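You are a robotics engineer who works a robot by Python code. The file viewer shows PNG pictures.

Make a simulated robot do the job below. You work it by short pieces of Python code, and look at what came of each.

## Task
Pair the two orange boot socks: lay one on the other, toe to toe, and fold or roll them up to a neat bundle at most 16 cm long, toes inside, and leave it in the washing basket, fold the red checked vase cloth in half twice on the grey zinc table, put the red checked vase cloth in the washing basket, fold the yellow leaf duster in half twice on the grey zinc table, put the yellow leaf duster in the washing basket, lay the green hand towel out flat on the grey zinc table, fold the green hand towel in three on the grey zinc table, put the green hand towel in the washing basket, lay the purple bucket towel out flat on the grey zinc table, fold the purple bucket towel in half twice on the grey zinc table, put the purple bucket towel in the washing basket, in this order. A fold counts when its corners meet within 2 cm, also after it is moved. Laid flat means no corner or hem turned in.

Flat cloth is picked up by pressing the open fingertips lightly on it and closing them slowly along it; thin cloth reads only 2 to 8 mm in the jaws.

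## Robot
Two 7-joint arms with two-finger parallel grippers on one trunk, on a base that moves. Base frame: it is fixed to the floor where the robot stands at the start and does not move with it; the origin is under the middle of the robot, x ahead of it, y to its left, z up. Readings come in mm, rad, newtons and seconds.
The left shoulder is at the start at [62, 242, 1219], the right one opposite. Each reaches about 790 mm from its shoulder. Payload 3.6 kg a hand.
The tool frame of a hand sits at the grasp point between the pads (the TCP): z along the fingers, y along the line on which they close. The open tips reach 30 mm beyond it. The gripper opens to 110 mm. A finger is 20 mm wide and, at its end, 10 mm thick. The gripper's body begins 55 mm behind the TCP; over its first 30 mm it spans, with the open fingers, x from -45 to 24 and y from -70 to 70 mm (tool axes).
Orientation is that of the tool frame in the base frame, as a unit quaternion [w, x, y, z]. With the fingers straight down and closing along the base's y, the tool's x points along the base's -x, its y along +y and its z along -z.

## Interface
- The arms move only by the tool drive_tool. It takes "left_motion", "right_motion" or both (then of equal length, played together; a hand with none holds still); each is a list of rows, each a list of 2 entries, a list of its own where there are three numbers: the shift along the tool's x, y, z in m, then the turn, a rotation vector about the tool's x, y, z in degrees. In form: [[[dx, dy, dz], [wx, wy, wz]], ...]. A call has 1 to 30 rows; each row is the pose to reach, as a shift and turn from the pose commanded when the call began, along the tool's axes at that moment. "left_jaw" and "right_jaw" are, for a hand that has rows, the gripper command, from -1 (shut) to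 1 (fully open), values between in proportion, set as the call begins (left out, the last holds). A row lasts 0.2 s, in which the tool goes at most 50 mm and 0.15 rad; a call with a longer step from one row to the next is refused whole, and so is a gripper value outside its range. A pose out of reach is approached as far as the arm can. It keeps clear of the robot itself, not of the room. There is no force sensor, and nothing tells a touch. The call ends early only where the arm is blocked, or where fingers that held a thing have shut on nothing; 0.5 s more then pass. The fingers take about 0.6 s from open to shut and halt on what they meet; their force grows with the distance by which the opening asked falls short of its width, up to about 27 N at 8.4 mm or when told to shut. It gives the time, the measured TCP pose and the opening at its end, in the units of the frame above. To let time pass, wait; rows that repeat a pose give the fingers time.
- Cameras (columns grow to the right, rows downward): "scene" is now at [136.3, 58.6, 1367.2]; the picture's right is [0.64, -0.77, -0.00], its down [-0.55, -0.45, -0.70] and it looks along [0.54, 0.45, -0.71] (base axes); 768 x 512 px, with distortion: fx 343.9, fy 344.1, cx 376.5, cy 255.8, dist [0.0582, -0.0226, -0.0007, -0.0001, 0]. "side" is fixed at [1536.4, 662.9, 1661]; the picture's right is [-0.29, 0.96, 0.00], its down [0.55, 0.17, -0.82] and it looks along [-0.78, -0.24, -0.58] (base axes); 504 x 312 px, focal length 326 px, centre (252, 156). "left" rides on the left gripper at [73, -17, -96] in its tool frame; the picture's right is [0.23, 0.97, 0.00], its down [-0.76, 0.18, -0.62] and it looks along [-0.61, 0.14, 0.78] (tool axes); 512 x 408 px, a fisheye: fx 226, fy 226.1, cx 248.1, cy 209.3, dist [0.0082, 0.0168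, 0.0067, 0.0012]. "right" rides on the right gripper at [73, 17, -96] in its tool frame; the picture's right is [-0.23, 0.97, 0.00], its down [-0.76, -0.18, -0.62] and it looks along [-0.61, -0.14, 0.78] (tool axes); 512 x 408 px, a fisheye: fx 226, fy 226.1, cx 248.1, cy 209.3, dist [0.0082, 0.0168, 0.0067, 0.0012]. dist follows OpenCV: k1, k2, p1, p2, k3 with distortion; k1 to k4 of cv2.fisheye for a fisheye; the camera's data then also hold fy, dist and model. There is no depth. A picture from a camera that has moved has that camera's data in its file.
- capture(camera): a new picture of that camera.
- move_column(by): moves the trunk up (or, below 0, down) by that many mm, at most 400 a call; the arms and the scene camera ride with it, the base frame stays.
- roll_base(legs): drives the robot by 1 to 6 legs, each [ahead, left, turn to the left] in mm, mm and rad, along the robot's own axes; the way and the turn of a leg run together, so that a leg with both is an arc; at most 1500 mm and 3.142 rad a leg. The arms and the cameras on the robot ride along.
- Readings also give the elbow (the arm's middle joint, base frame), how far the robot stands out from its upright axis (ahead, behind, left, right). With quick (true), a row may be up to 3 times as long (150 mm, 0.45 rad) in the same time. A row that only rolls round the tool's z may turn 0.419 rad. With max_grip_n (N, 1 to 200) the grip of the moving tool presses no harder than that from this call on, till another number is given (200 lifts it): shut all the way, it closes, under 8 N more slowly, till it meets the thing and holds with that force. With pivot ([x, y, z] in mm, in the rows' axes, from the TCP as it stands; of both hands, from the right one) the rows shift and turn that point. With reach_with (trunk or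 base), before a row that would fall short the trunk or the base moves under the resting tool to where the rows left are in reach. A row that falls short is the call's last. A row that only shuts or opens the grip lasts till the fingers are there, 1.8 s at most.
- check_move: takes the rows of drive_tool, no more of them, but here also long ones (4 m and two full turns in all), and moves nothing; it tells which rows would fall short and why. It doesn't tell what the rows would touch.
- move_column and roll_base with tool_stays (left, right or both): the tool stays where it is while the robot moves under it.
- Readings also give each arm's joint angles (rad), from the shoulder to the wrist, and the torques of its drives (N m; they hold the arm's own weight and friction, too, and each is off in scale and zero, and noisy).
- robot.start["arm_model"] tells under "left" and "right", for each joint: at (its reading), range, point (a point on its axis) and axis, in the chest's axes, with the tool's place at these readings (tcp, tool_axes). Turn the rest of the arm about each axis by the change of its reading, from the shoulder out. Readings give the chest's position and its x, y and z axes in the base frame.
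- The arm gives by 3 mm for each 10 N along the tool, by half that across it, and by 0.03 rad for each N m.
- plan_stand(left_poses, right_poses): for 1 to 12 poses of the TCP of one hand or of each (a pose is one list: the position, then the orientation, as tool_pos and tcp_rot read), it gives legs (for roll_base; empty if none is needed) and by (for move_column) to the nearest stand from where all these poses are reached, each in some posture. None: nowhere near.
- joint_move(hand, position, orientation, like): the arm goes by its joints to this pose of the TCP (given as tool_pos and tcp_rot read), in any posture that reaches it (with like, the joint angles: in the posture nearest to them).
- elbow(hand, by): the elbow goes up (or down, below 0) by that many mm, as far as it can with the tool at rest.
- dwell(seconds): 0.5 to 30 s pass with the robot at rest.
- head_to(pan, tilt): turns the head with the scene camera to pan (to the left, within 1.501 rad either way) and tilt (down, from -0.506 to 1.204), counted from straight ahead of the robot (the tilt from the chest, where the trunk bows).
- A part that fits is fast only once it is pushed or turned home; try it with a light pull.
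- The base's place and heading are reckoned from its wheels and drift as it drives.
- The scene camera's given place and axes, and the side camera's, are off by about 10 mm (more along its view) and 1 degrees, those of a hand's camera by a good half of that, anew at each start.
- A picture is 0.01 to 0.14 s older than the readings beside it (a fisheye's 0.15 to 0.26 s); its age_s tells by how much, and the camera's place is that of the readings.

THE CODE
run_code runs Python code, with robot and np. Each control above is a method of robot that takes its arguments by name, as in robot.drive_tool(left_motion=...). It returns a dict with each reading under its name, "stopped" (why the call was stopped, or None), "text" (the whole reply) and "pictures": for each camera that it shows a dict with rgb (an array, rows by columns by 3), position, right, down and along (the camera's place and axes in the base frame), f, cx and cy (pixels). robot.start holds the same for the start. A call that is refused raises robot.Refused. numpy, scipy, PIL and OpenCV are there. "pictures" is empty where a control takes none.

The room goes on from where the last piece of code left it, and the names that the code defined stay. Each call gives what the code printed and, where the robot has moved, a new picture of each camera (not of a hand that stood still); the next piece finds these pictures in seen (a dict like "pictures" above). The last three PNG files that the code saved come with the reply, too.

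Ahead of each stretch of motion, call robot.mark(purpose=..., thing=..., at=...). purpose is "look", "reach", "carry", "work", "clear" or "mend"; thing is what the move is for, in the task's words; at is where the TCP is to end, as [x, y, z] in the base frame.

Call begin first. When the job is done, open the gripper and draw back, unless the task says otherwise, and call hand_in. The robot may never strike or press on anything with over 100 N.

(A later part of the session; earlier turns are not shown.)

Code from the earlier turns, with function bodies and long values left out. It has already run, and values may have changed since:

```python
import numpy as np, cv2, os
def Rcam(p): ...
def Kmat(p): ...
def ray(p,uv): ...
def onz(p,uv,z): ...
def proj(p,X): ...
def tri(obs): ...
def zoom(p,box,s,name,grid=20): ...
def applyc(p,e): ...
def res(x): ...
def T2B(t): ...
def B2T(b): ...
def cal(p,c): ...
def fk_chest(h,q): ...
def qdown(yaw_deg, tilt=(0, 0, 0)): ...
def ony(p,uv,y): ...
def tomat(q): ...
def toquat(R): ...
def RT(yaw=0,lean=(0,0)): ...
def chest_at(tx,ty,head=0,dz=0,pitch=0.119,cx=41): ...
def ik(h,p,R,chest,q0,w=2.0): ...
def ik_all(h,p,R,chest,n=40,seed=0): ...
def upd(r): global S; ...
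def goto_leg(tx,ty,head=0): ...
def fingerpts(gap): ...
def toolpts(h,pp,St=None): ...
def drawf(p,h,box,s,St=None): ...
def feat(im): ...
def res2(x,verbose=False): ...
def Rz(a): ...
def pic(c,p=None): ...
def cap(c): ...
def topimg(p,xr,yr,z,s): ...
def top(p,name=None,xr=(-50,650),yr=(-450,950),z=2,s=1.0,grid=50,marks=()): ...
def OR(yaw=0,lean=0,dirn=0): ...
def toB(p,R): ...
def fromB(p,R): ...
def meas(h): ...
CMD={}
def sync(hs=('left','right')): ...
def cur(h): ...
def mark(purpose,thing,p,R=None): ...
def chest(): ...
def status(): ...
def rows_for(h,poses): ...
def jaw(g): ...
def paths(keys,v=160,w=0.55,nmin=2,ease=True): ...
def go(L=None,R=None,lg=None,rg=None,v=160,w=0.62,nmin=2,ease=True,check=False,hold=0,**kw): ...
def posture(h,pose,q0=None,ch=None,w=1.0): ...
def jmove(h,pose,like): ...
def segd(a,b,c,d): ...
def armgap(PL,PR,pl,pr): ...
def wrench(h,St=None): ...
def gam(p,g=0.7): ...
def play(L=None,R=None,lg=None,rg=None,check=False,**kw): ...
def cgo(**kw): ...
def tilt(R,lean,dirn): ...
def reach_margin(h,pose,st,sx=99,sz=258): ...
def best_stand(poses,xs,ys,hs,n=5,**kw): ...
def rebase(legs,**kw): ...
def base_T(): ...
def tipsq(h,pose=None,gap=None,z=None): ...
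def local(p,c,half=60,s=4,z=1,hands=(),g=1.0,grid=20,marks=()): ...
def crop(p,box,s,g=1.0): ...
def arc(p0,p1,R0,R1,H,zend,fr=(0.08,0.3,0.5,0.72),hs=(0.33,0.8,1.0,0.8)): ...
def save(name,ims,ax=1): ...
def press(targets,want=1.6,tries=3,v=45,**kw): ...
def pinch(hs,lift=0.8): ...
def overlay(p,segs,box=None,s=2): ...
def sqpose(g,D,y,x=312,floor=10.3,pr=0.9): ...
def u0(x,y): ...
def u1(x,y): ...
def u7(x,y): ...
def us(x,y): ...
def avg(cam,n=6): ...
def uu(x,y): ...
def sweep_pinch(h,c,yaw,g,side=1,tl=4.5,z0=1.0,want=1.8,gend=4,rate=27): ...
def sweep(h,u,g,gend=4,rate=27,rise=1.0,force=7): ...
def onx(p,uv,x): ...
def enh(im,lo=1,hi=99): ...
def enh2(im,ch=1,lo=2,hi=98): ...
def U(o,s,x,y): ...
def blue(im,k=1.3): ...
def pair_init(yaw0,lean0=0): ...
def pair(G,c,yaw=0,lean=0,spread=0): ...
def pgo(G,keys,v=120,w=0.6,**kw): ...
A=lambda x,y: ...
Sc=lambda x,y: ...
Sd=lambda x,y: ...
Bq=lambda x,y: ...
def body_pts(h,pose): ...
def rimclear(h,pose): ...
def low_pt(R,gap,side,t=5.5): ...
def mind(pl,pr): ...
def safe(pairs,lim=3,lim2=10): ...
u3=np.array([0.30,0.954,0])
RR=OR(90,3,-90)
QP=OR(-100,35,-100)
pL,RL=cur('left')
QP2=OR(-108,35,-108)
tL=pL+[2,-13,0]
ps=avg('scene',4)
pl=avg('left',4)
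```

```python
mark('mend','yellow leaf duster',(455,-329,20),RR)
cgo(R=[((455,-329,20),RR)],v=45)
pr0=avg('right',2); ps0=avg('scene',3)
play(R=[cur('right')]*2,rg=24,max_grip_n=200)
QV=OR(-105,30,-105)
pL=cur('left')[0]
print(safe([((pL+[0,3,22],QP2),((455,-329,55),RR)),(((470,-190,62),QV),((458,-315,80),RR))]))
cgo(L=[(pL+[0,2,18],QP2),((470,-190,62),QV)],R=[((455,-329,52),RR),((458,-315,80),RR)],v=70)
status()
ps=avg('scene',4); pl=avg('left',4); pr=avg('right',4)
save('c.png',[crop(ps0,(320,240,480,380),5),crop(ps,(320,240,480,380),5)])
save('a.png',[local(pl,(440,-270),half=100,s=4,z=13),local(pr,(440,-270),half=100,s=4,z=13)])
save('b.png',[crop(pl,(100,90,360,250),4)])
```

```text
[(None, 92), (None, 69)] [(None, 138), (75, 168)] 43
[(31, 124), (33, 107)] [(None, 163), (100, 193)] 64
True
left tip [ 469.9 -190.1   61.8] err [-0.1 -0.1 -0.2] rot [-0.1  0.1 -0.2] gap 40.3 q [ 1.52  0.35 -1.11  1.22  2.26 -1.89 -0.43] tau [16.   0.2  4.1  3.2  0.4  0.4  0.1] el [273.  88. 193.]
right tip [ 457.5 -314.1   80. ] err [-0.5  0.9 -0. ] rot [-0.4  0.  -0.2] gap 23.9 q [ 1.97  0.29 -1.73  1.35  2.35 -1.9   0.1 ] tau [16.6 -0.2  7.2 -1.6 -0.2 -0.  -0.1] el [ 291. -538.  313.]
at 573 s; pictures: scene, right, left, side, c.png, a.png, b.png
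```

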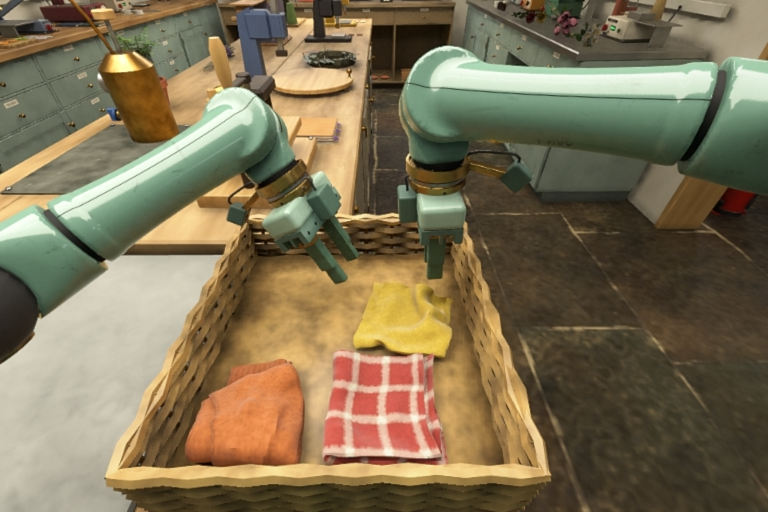

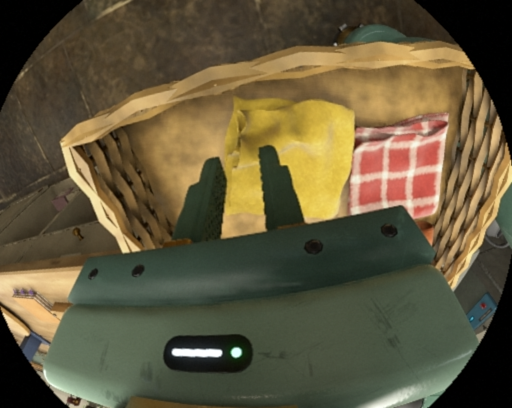

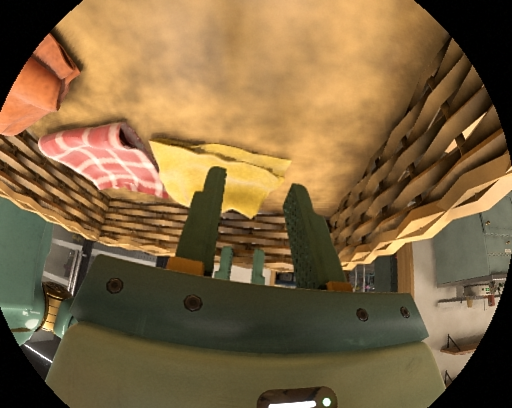

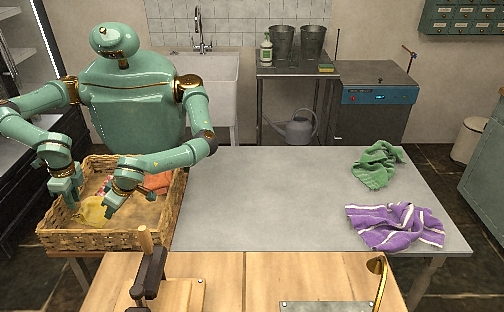

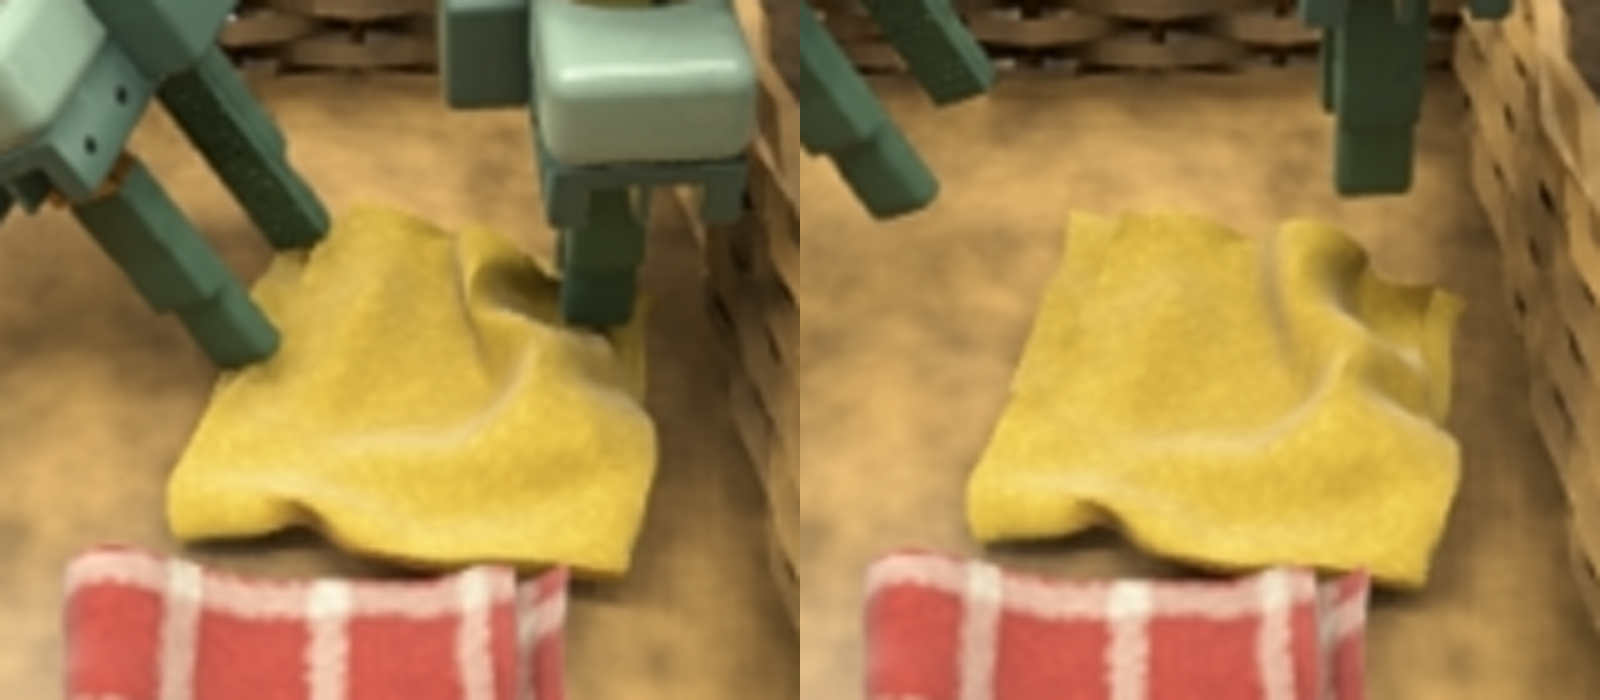

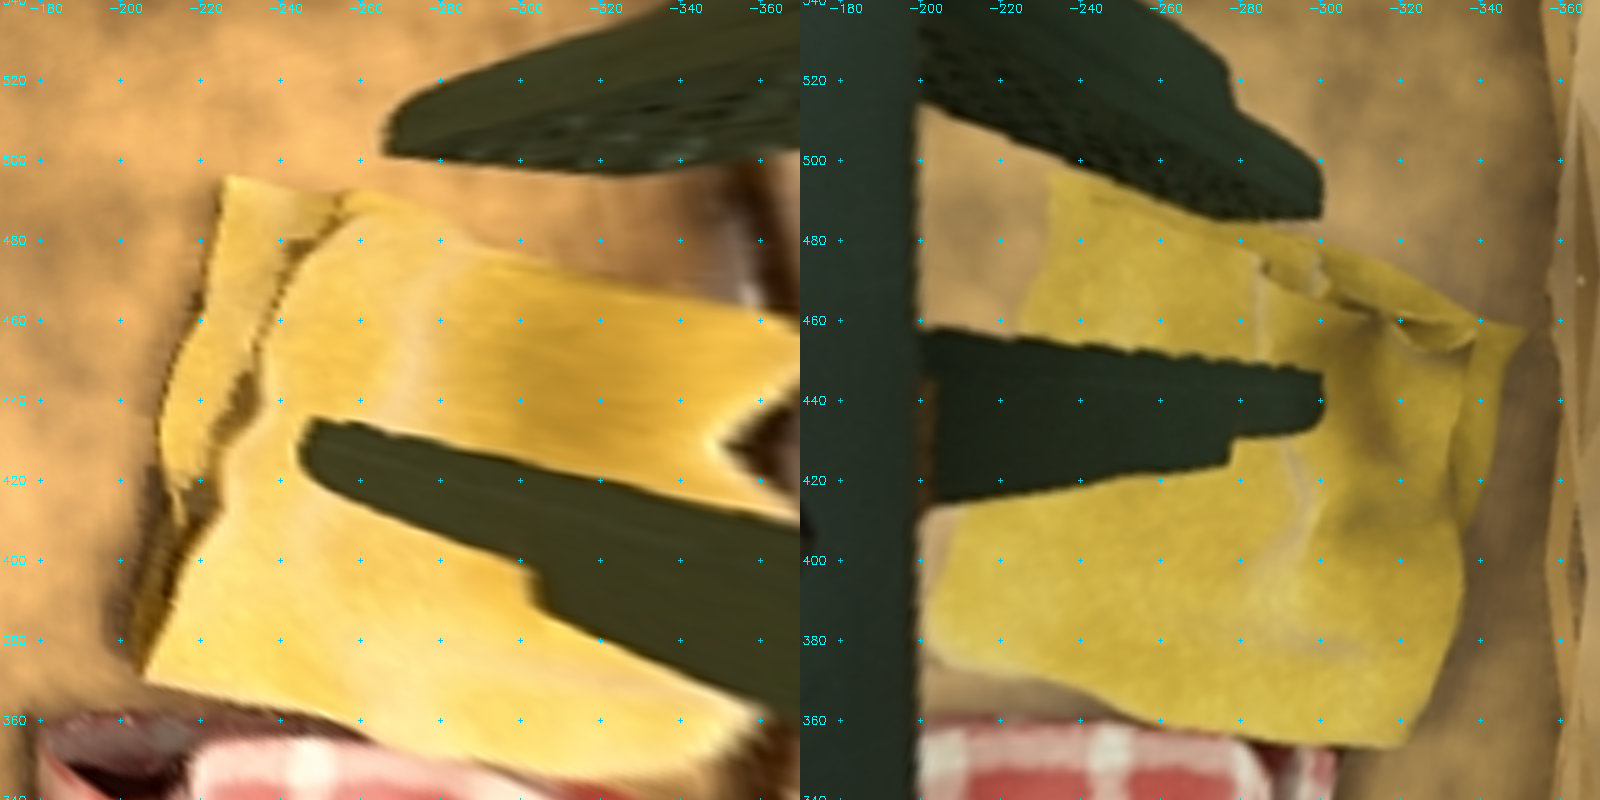

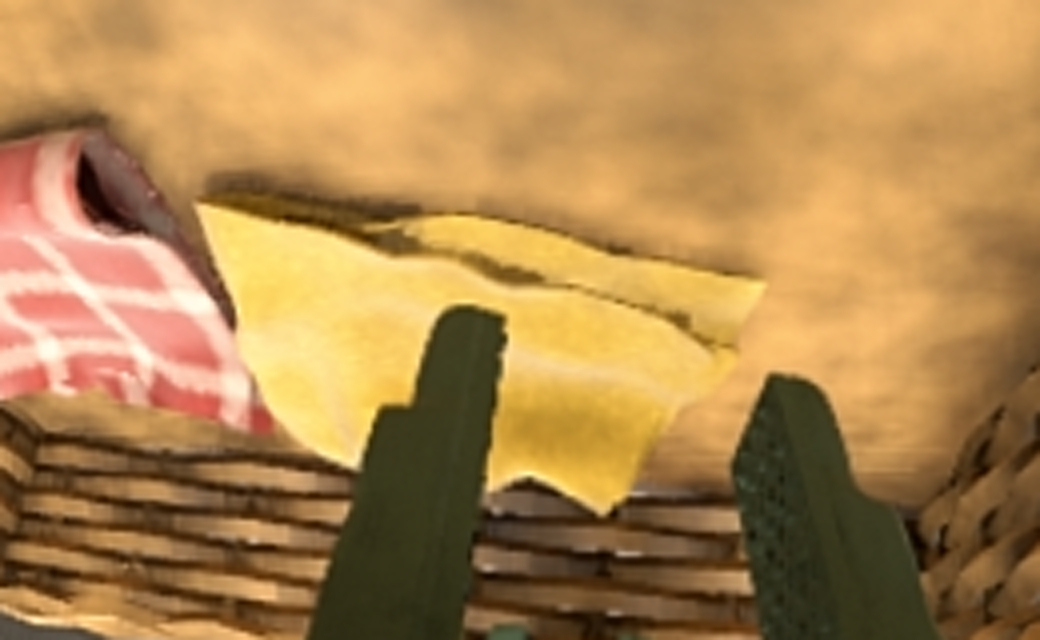

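```python
pl=avg('left',8); pr=avg('right',8); ps=avg('scene',8)
save('a.png',[crop(pl,(250,145,310,195),14)])
save('b.png',[crop(pr,(205,85,285,225),7,0.8)])
save('c.png',[crop(ps,(360,270,460,325),10)])
print(np.round(pl['position']),np.round(pr['position']))
```

```text
[483. -66. 127.] [ 438. -372.  211.]
at 573 s; pictures: a.png, b.png, c.png
```

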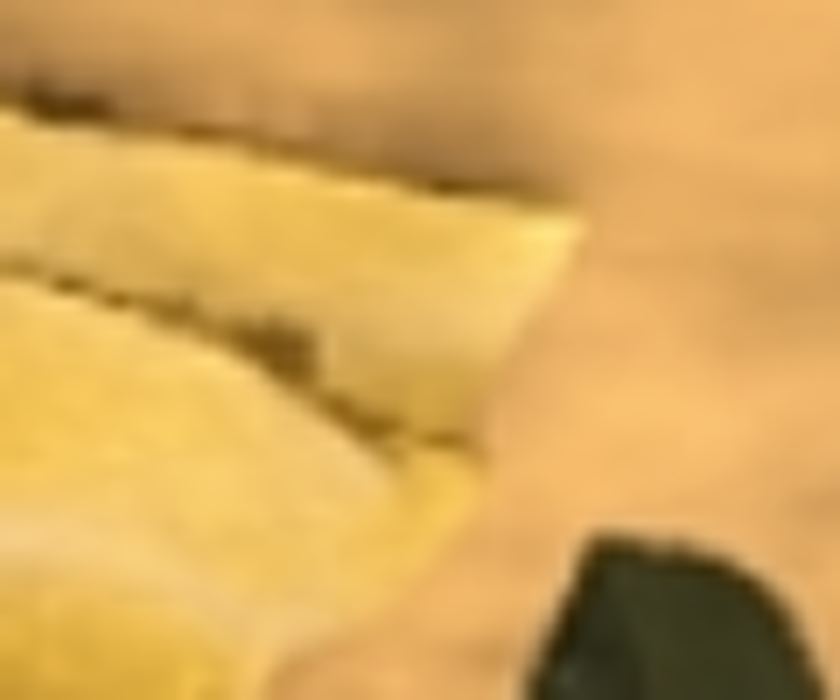

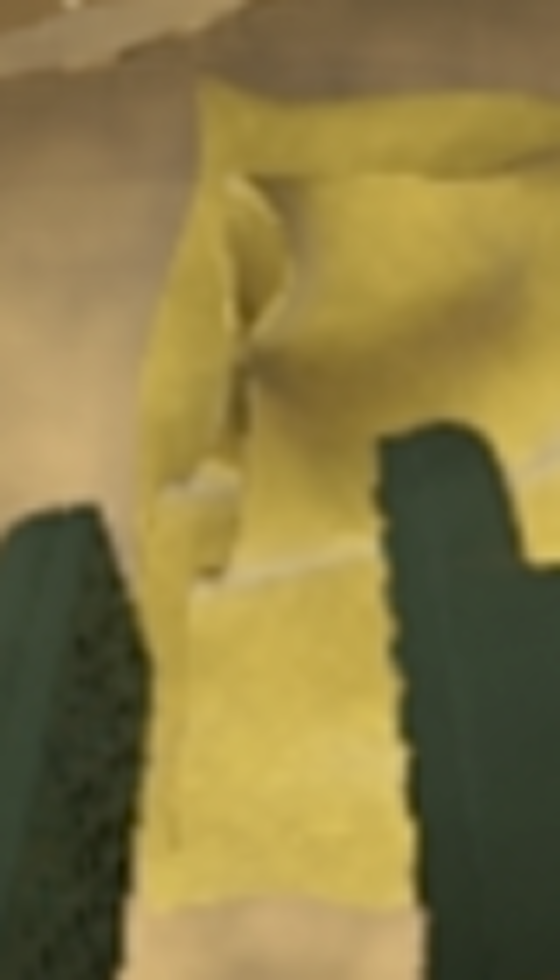

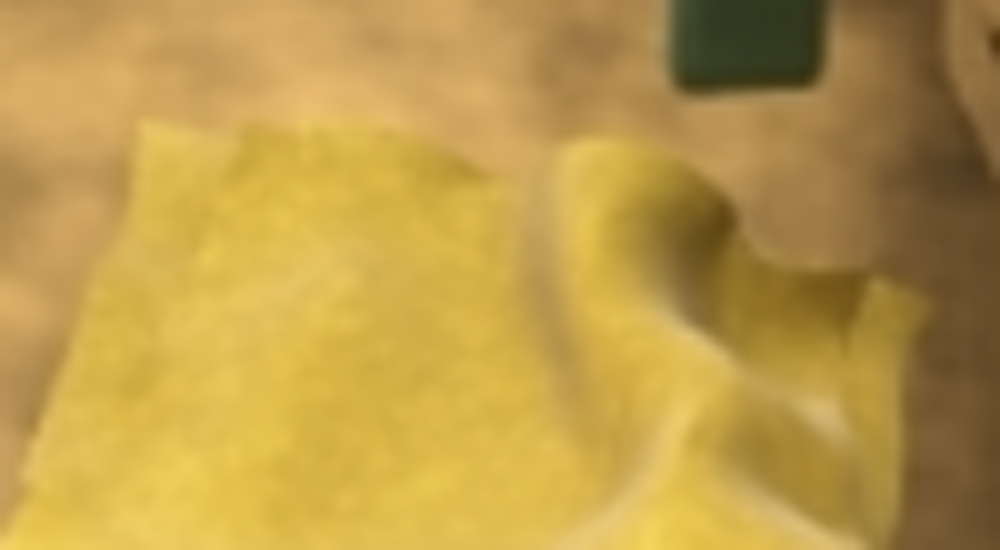

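```python
A=lambda x,y:U((250,145),14,x,y); B=lambda x,y:U((205,85),7,x,y); C=lambda x,y:U((360,270),10,x,y)
def T3(*o):
    X,e=tri(list(o)); return X.round(1),np.round(e,1)
print('C2',T3((pl,A(588,212)),(ps,C(140,118))),T3((pl,A(588,212)),(pr,B(142,908))))
print('Ci',T3((pl,A(490,462)),(ps,C(245,122))))
print('Co',T3((pl,A(400,478)),(pr,B(170,850))))
print('crest',T3((pl,U((100,90),4,608,514)),(ps,C(610,138))), T3((pr,B(238,500)),(ps,C(620,138))))
print('Tb',T3((pr,B(203,78)),(ps,C(932,302))),'Tt',T3((pr,B(232,176)),(ps,C(870,275))))
print('foot',onz(pr,B(190,590),15).round(1),onz(pr,B(370,548),15).round(1),'Ci arch foot',onz(pr,B(165,495),15).round(1))
```

```text
C2 (array([ 496.7, -230.3,    9.6]), array([0.2, 0.2])) (array([ 498.1, -231. ,    9.6]), array([1.2, 1.2]))
Ci (array([ 491.2, -247.8,   16.6]), array([2., 2.]))
Co (array([ 487.7, -247.9,   20.5]), array([1.2, 1.2]))
crest (array([ 461.3, -300.9,   41.5]), array([0.7, 0.7])) (array([ 464. , -303.8,   36.7]), array([1.3, 1.3]))
Tb (array([ 457.4, -351.6,    9.5]), array([0.3, 0.3])) Tt (array([ 455.9, -340.4,   17.5]), array([0.9, 0.9]))
foot [[ 476.1 -285.3   15. ]] [[ 450.8 -286.    15. ]] Ci arch foot [[ 475.7 -299.7   15. ]]
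at 573 s; pictures: none, as the robot has not moved
```

```python
RA=OR(175,0,0); LV=((470,-172,58),QV)
print(safe([(LV,((452,-300,23),RA)),(LV,((454,-275,15),RA))]))
mark('mend','yellow leaf duster',(452,-301,23),RA)
cgo(L=[LV,LV],R=[((453,-302,62),RA),((452,-301,23),RA)],rg=42,v=70,w=0.9)
status()
ps=avg('scene',4); pl=avg('left',4); pr=avg('right',4)
save('c.png',[crop(ps,(320,240,480,380),6)])
save('a.png',[crop(pr,(120,90,400,270),4,0.8)])
save('b.png',[crop(pl,(100,90,360,250),4)])
```

```text
[(27, 120), (10, 103)] [(15, 108), (40, 133)] 65
[(27, 120), (10, 103)] [(None, 100), (32, 125)] 41
True
left tip [ 470.1 -172.4   58.1] err [ 0.1 -0.4  0.1] rot [-0.1  0.1 -0.2] gap 40.3 q [ 1.5   0.39 -1.1   1.23  2.28 -1.9  -0.45] tau [15.7  0.4  4.   3.7  0.3  0.5  0.1] el [269.  99. 190.]
right tip [ 451.3 -300.8   22.7] err [-0.7  0.2 -0.3] rot [-0.3 -0.2 -0.3] gap 41.9 q [ 1.64  0.3  -1.4   1.4   2.1  -2.06 -1.26] tau [16.6 -0.9  7.3  0.2 -0.2  0.  -0.1] el [ 293. -542.  220.]
at 576 s; pictures: scene, right, left, side, c.png, a.png, b.png
```

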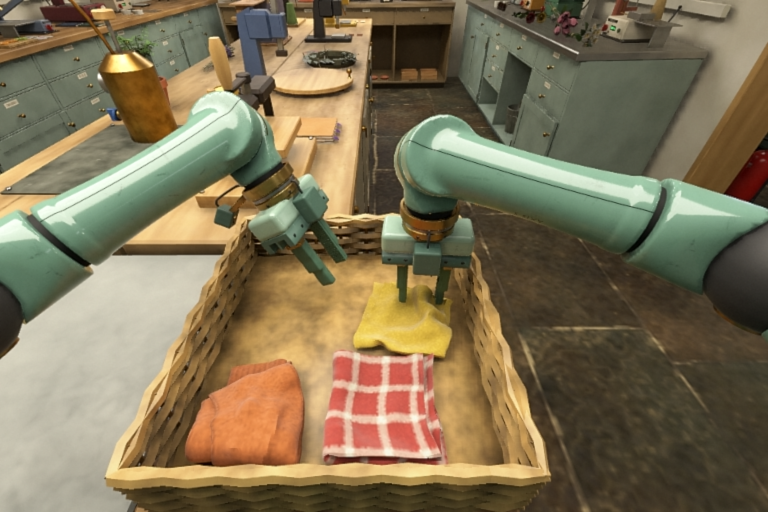

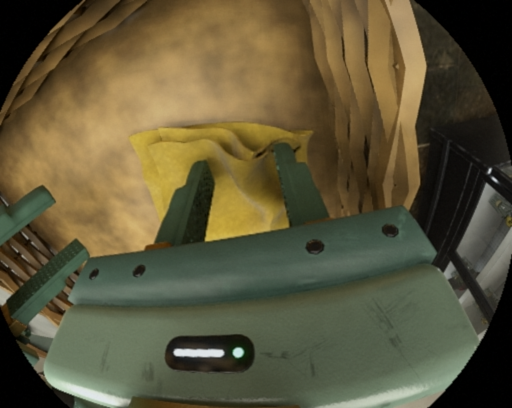

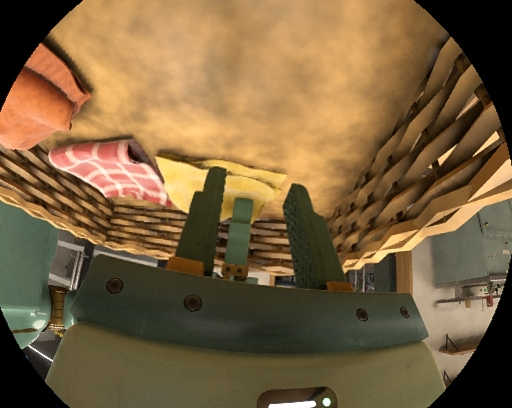

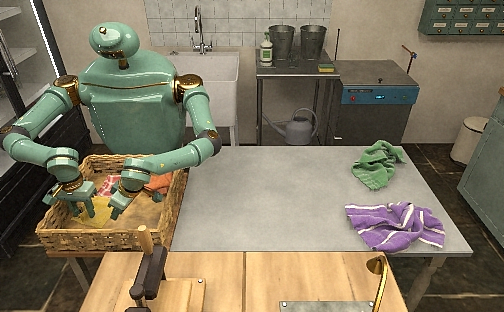

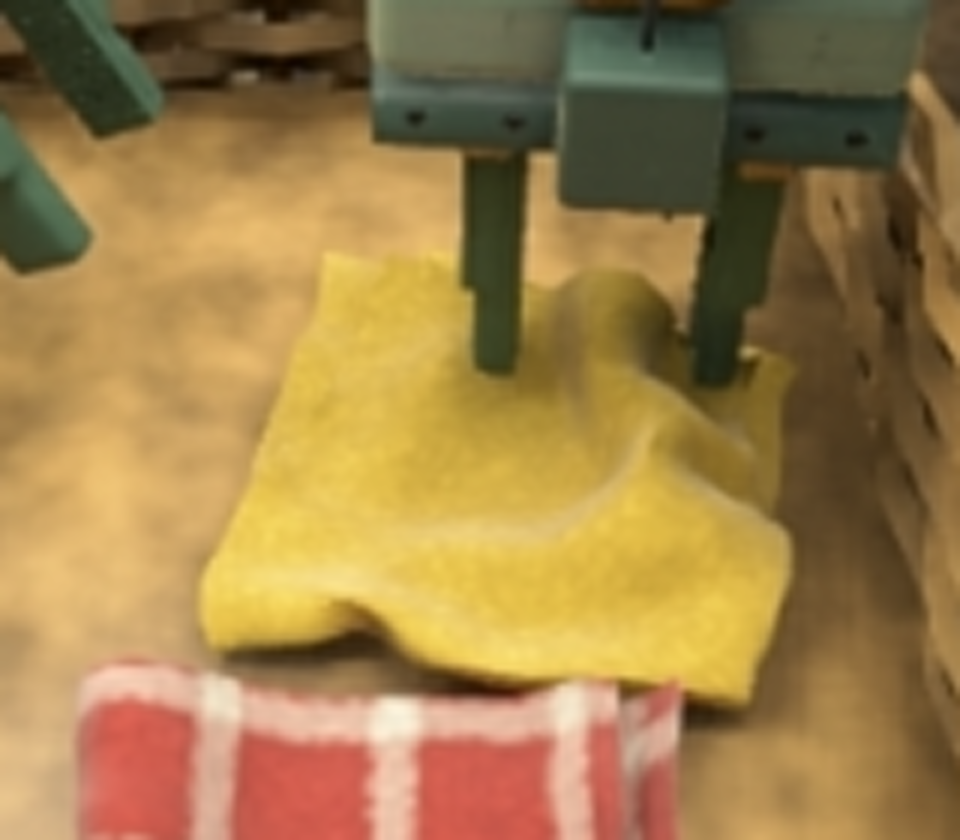

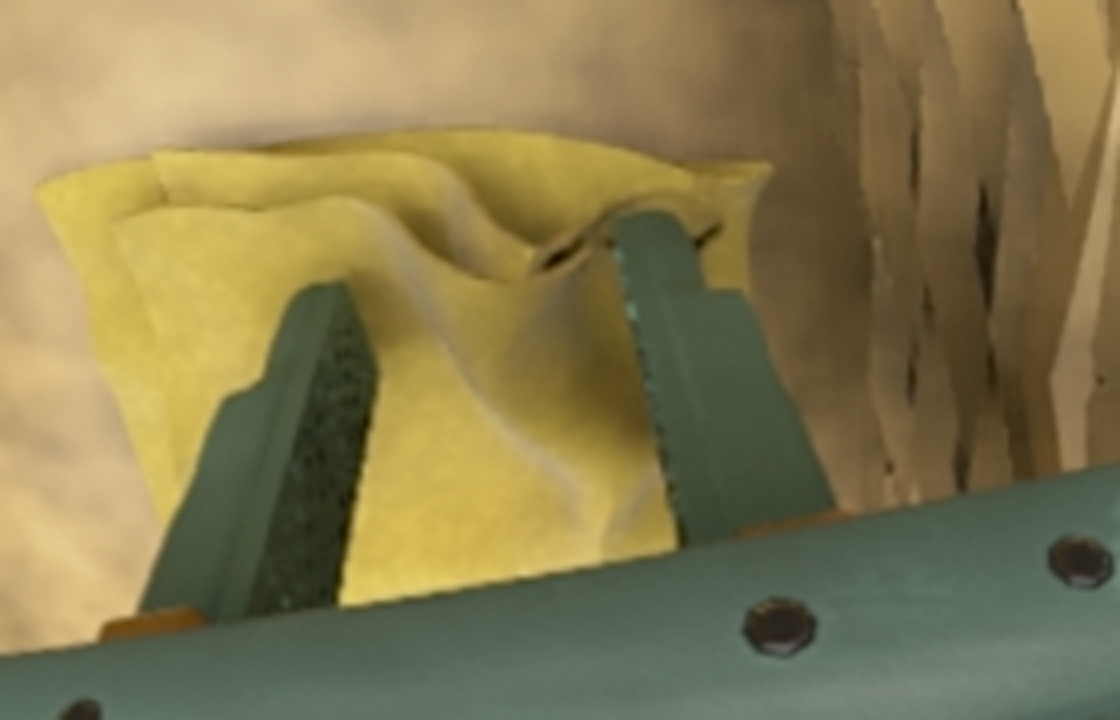

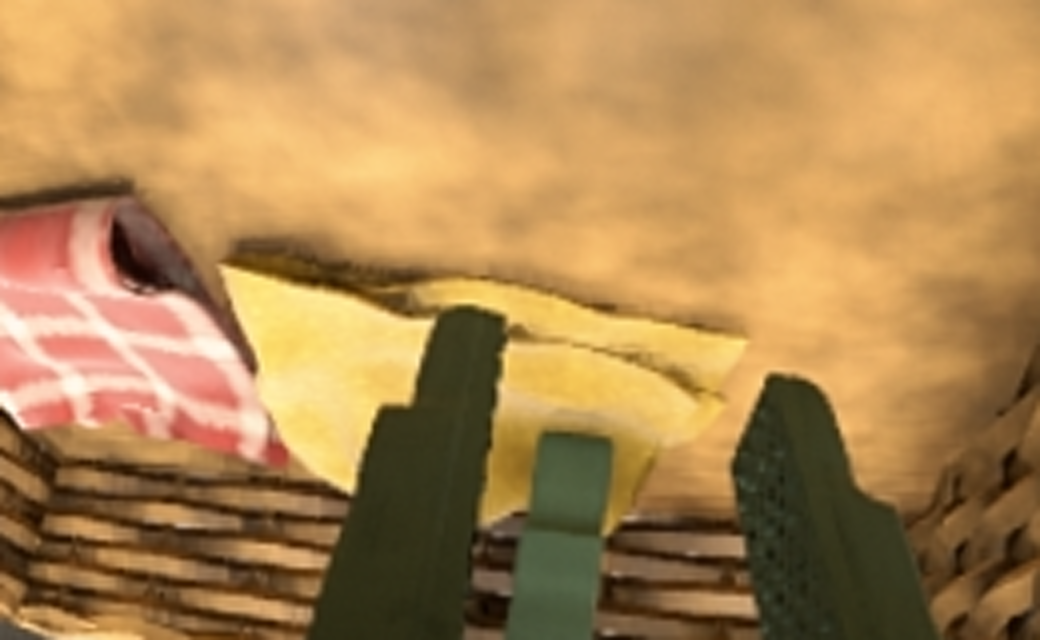

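```python
p,_=cur('right')
P=[(p+np.array([1,11,0])*min(1,(i+1.6)/7),RA) for i in range(7)]
play(R=P,rg=0,max_grip_n=7)
play(R=[cur('right')],rg=0,max_grip_n=15)
status()
ps=avg('scene',4); pl=avg('left',4); pr=avg('right',4)
save('c.png',[crop(ps,(320,240,480,380),6)])
save('a.png',[crop(pr,(100,90,380,270),4,0.8)])
```

```text
left tip [ 470.1 -172.4   58. ] err [ 0.1 -0.4 -0. ] rot [-0.1  0.1 -0.2] gap 40.3 q [ 1.5   0.39 -1.1   1.23  2.28 -1.9  -0.45] tau [15.7  0.4  3.9  3.4  0.2  0.4  0.1] el [269.  99. 190.]
right tip [ 452.3 -289.3   23.1] err [-0.7  0.7  0.1] rot [-0.4  0.2 -0.3] gap 4.4 q [ 1.64  0.26 -1.4   1.35  2.1  -2.06 -1.26] tau [16.8 -0.8  7.1  0.5 -0.2 -0.   0. ] el [ 294. -529.  221.]
at 579 s; pictures: scene, right, side, c.png, a.png
```

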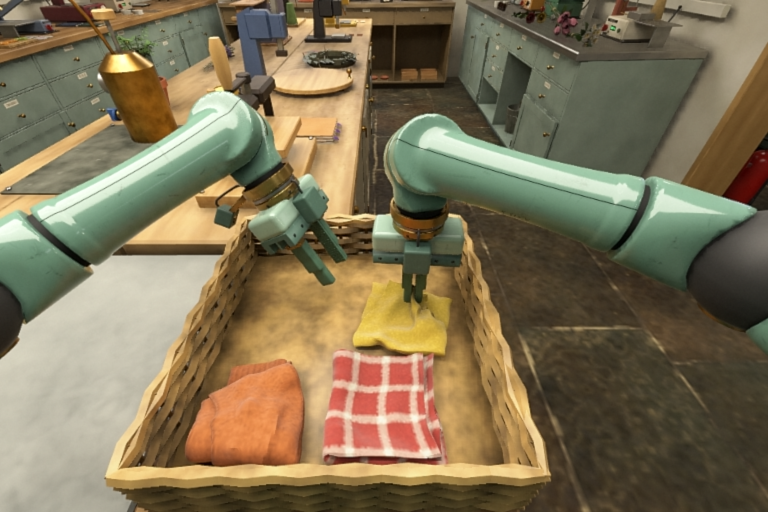

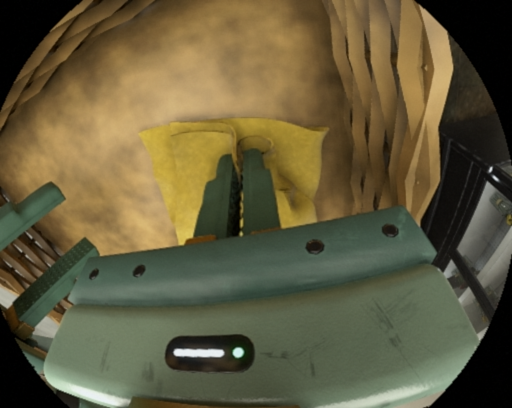

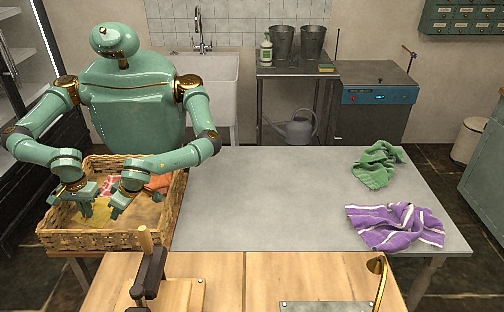

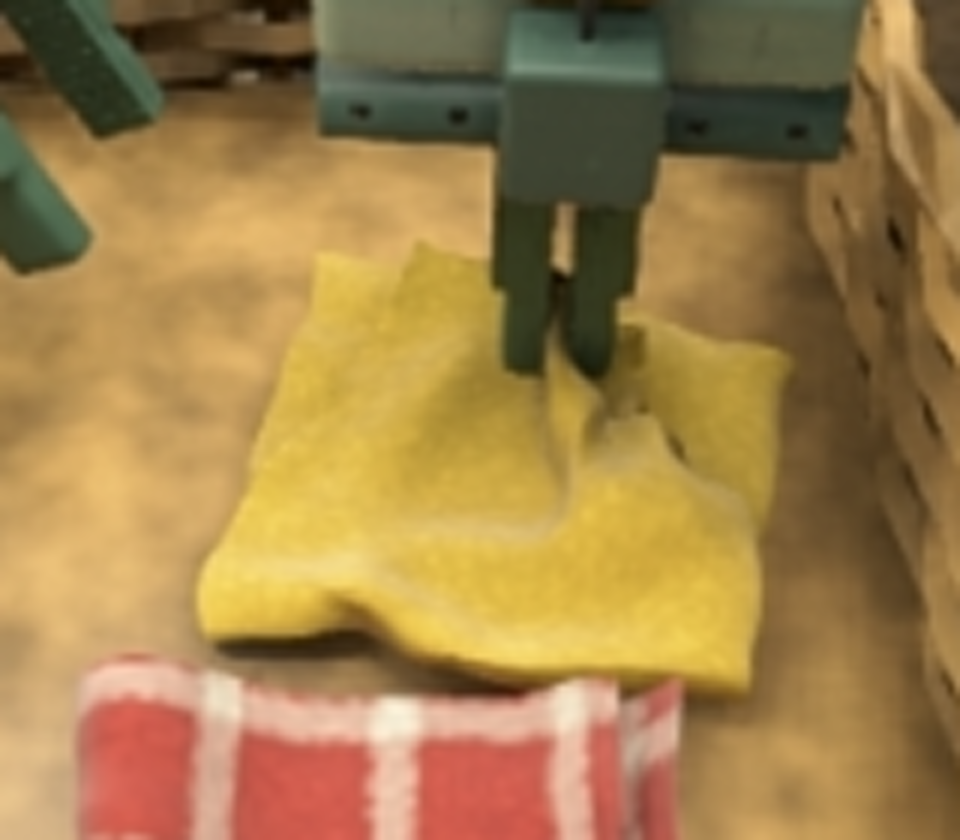

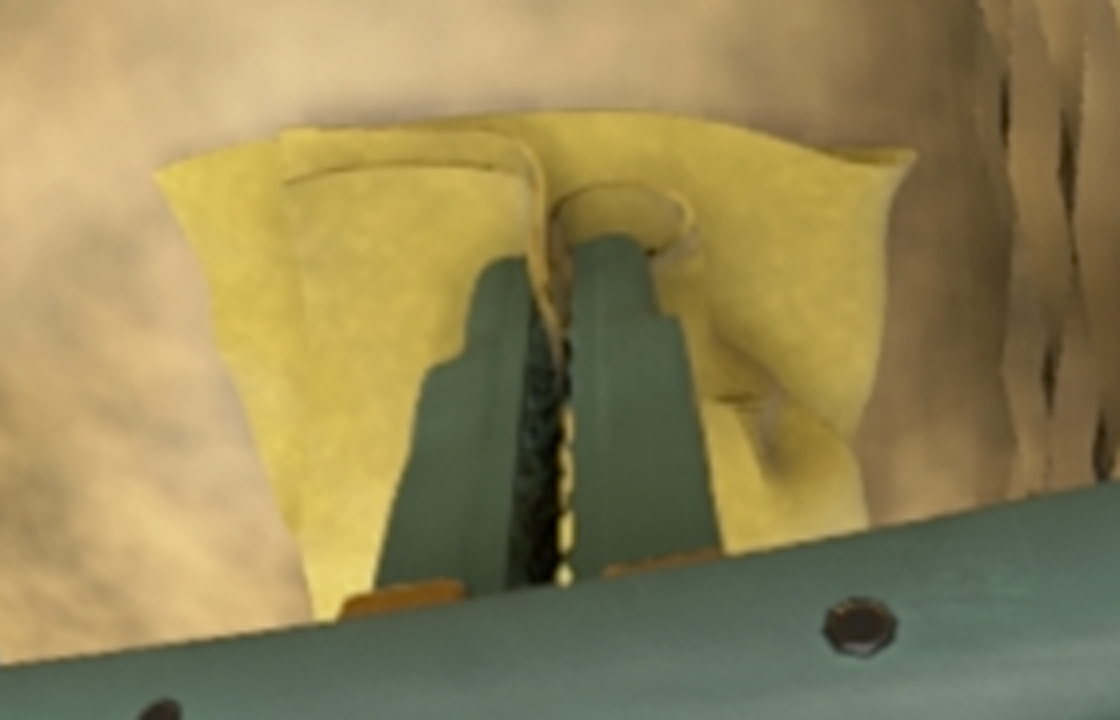

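```python
p,_=cur('right')
t=p+u3*18+[0,0,2]
print(safe([(cur('left'),(t,RA))]))
mark('mend','yellow leaf duster',t,RA)
cgo(R=[(p+u3*5+[0,0,4],RA),(t,RA)],v=25)
status()
ps=avg('scene',4); pl=avg('left',4); pr=avg('right',4)
save('c.png',[crop(ps,(320,240,480,380),6)])
save('a.png',[crop(pr,(120,90,400,270),4,0.8)])
save('b.png',[crop(pl,(130,130,330,250),5)])
```

```text
[(27, 120), (10, 103)] [(None, 110), (42, 135)] 37
True
left tip [ 470.1 -172.5   58. ] err [ 0.1 -0.5 -0. ] rot [-0.1  0.1 -0.2] gap 40.3 q [ 1.5   0.39 -1.1   1.23  2.28 -1.9  -0.45] tau [16.   1.   4.1  3.7  0.3  0.5  0. ] el [269.  99. 190.]
right tip [ 458.2 -272.8   24.2] err [-0.2 -0.  -0.8] rot [-0.3 -0.2 -0.3] gap 4.2 q [ 1.65  0.2  -1.4   1.29  2.09 -2.06 -1.27] tau [16.  -1.   7.2  0.6 -0.3  0.1 -0. ] el [ 297. -512.  222.]
at 580 s; pictures: scene, right, side, c.png, a.png, b.png
```

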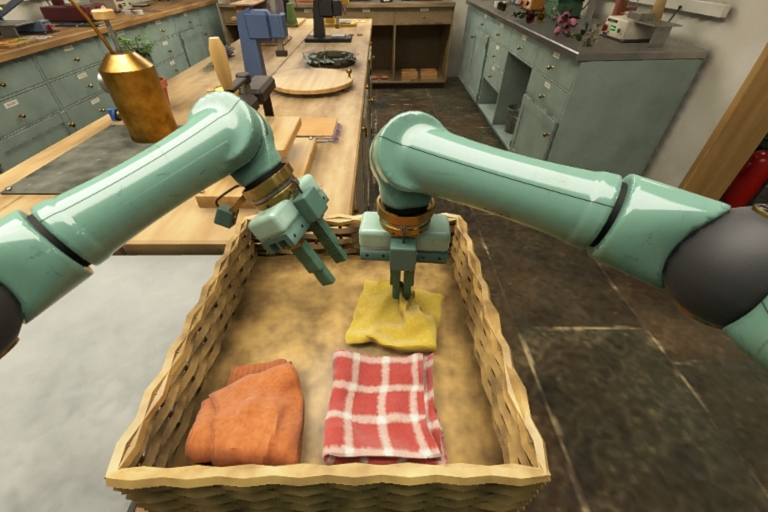

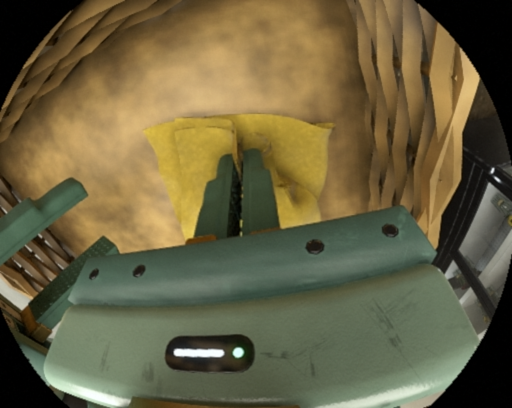

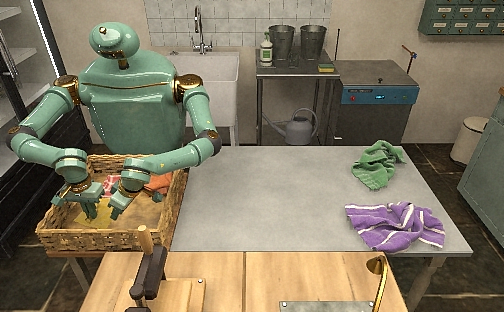

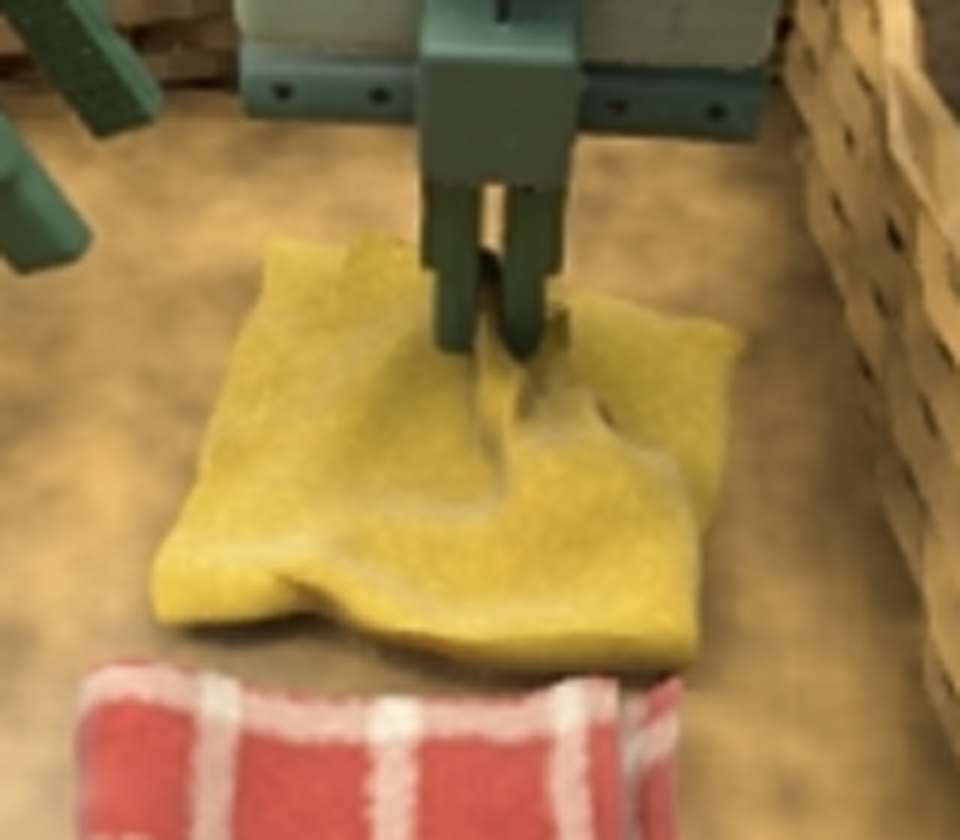

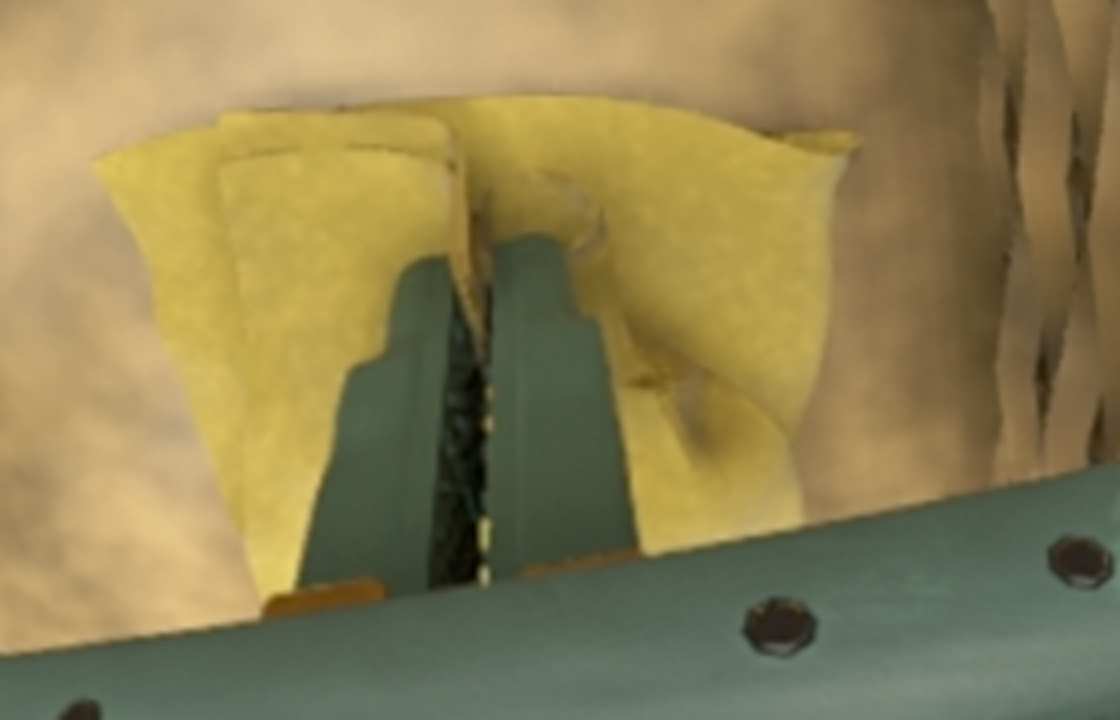

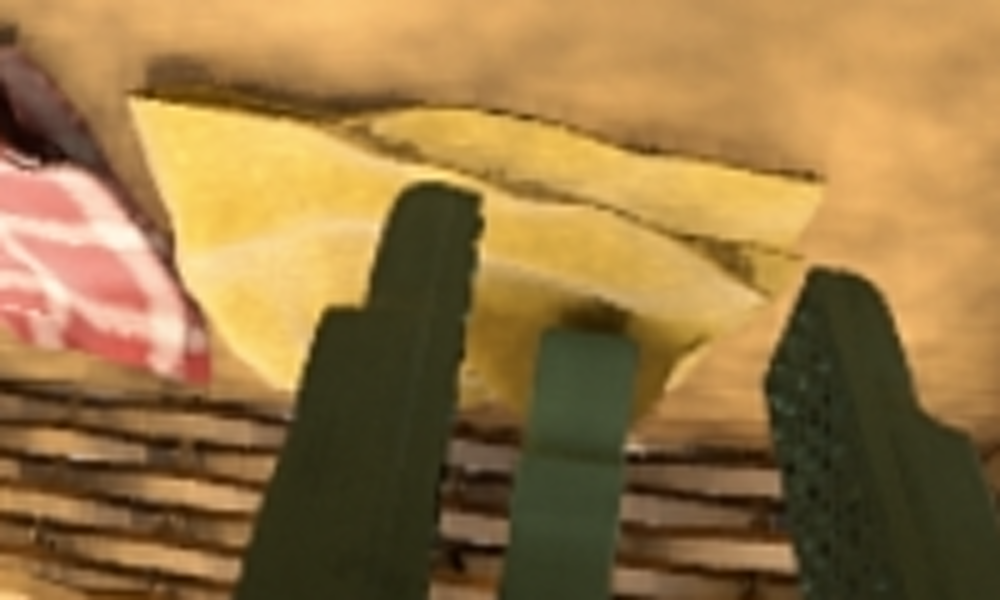

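```python
save('a.png',[local(pl,(450,-230),half=70,s=6,z=11),local(pr,(450,-230),half=70,s=6,z=11)])
pR=cur('right')[0]
for ll in (35,42,50):
  for rl in (0,10,18):
    Rl=OR(-102,ll,-102); Rr=tilt(RA,rl,85)
    print(ll,rl,end=' '); safe([(((460,-226,16),Rl),(pR,Rr))])
```

```text
35 0 [(None, 72), (None, 49)] [(None, 110), (42, 135)] 1
35 10 [(None, 72), (None, 49)] [(49, 98), (34, 127)] 11
35 18 [(None, 72), (None, 49)] [(-7, 86), (25, 118)] 25
42 0 [(None, 63), (None, 31)] [(None, 110), (42, 135)] 3
42 10 [(None, 63), (None, 31)] [(49, 98), (34, 127)] 22
42 18 [(None, 63), (None, 31)] [(-7, 86), (25, 118)] 36
50 0 [(-12, 52), (None, 10)] [(None, 110), (42, 135)] 17
50 10 [(-12, 52), (None, 10)] [(49, 98), (34, 127)] 35
50 18 [(-12, 52), (None, 10)] [(-7, 86), (25, 118)] 50
at 580 s; pictures: a.png
```

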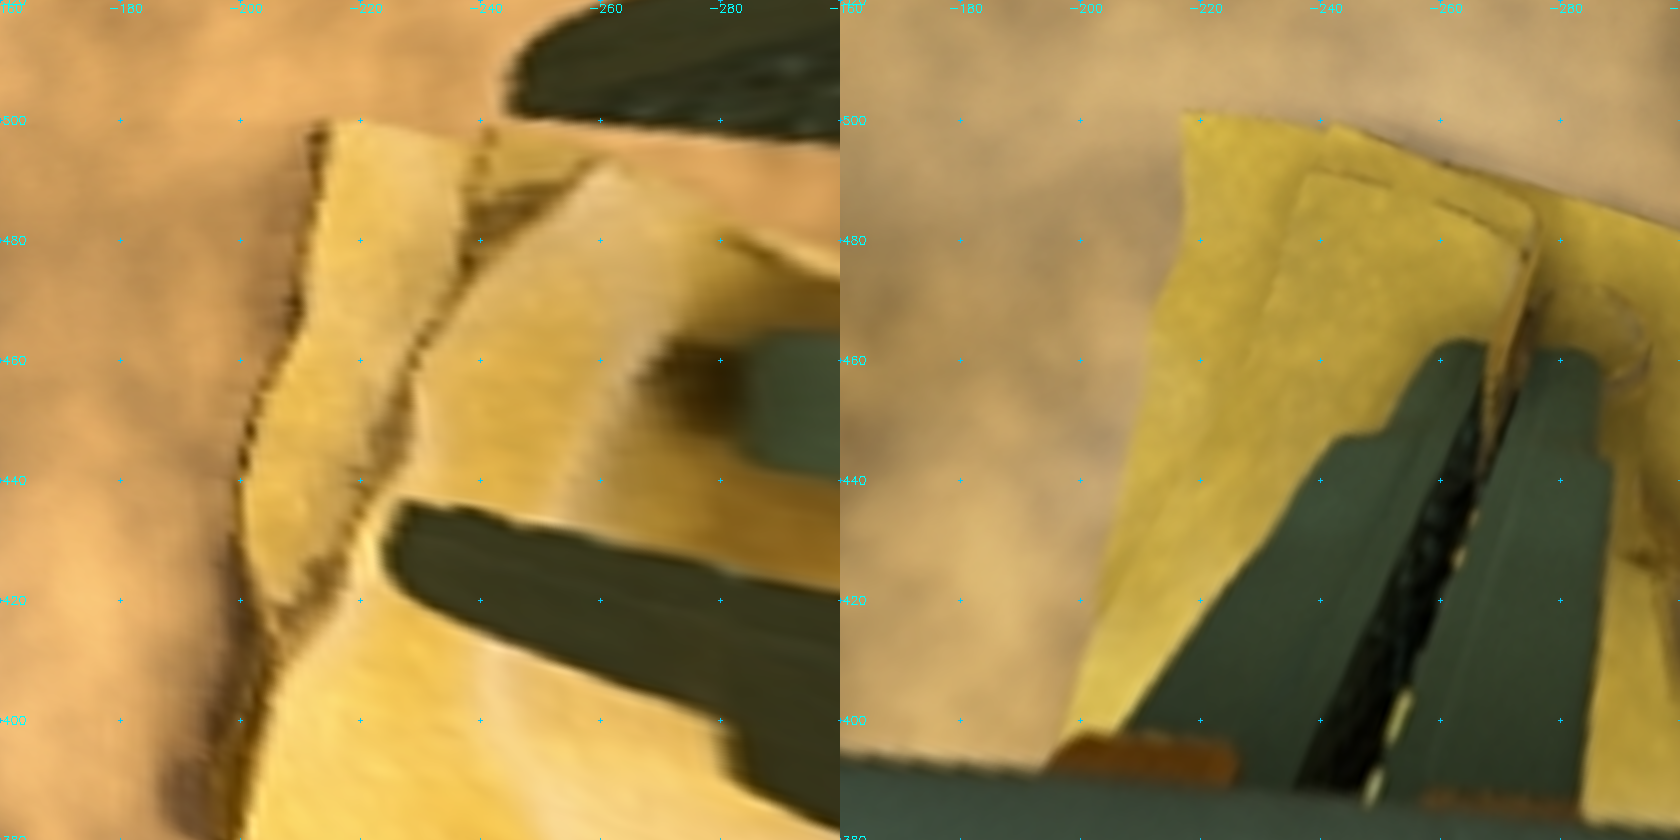

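```python
for ll in (42,45,47):
  for rl in (12,15):
    Rl=OR(-103,ll,-103); Rr=tilt(RA,rl,85)
    print(ll,rl); safe([(((461,-222,15),Rl),(pR+[0,0,1],Rr)),(((458,-234,15),Rl),(pR+[2,6,1],Rr))])
```

```text
42 12
[(3, 62), (None, 30)] [(18, 96), (32, 125)] 29
[(None, 62), (None, 30)] [(47, 96), (32, 125)] 16
42 15
[(3, 62), (None, 30)] [(-1, 92), (29, 122)] 35
[(None, 62), (None, 30)] [(13, 92), (29, 122)] 21
45 12
[(-3, 58), (None, 22)] [(18, 96), (32, 125)] 34
[(None, 58), (None, 22)] [(47, 96), (32, 125)] 20
45 15
[(-3, 58), (None, 22)] [(-1, 92), (29, 122)] 40
[(None, 58), (None, 22)] [(13, 92), (29, 122)] 25
47 12
[(-7, 55), (None, 17)] [(18, 96), (32, 125)] 38
[(None, 55), (None, 17)] [(47, 96), (32, 125)] 23
47 15
[(-7, 55), (None, 17)] [(-1, 92), (29, 122)] 43
[(None, 55), (None, 17)] [(13, 92), (29, 122)] 28
at 580 s; pictures: none, as the robot has not moved
```

```python
QP=OR(-103,43,-103); RB=tilt(RA,13,85)
pR=cur('right')[0]
c0=np.array([458.5,-221,0])
print(safe([((c0+[1,4,32],QP),(pR,RB)),((c0+[0,0,15],QP),(pR,RB))],lim=-3))
mark('mend','yellow leaf duster',c0+[0,0,15],QP)
cgo(L=[((464,-195,48),OR(-104,36,-104)),(c0+[1,4,30],QP)],R=[(pR,RB),(pR,RB)],v=60,max_grip_n=15)
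k=CMD['right']
press({'left':(c0[:2],15.0,QP)},want=1.8,tries=3,v=35)
pl=avg('left',3); pr=avg('right',4)
save('a.png',[crop(pr,(100,90,380,270),4,0.8)])
save('b.png',[crop(pl,(130,130,330,250),5)])
status()
```

```text
[(None, 78), (-17, 44)] [(0, 93), (30, 123)] 34
[(None, 61), (None, 27)] [(0, 93), (30, 123)] 33
False
z {'left': 15.0} give {'left': 1.9}
left tip [ 458.8 -221.    16.9] err [0.3 0.  1.9] rot [-0.2  0.1  0.4] gap 40.3 q [ 1.32  0.34 -1.    1.23  2.2  -1.69 -0.58] tau [14.1  0.   2.6  3.7  0.   0.2 -0. ] el [255.  87. 138.]
right tip [ 457.8 -272.2   24.5] err [-0.6  0.7 -0.5] rot [-0.5 -0.3 -0.3] gap 4.2 q [ 1.54  0.33 -1.26  1.42  2.   -1.89 -1.39] tau [15.7 -0.9  7.2  0.9 -0.1  0.3 -0. ] el [ 285. -552.  195.]
at 583 s; pictures: scene, right, left, side, a.png, b.png
```

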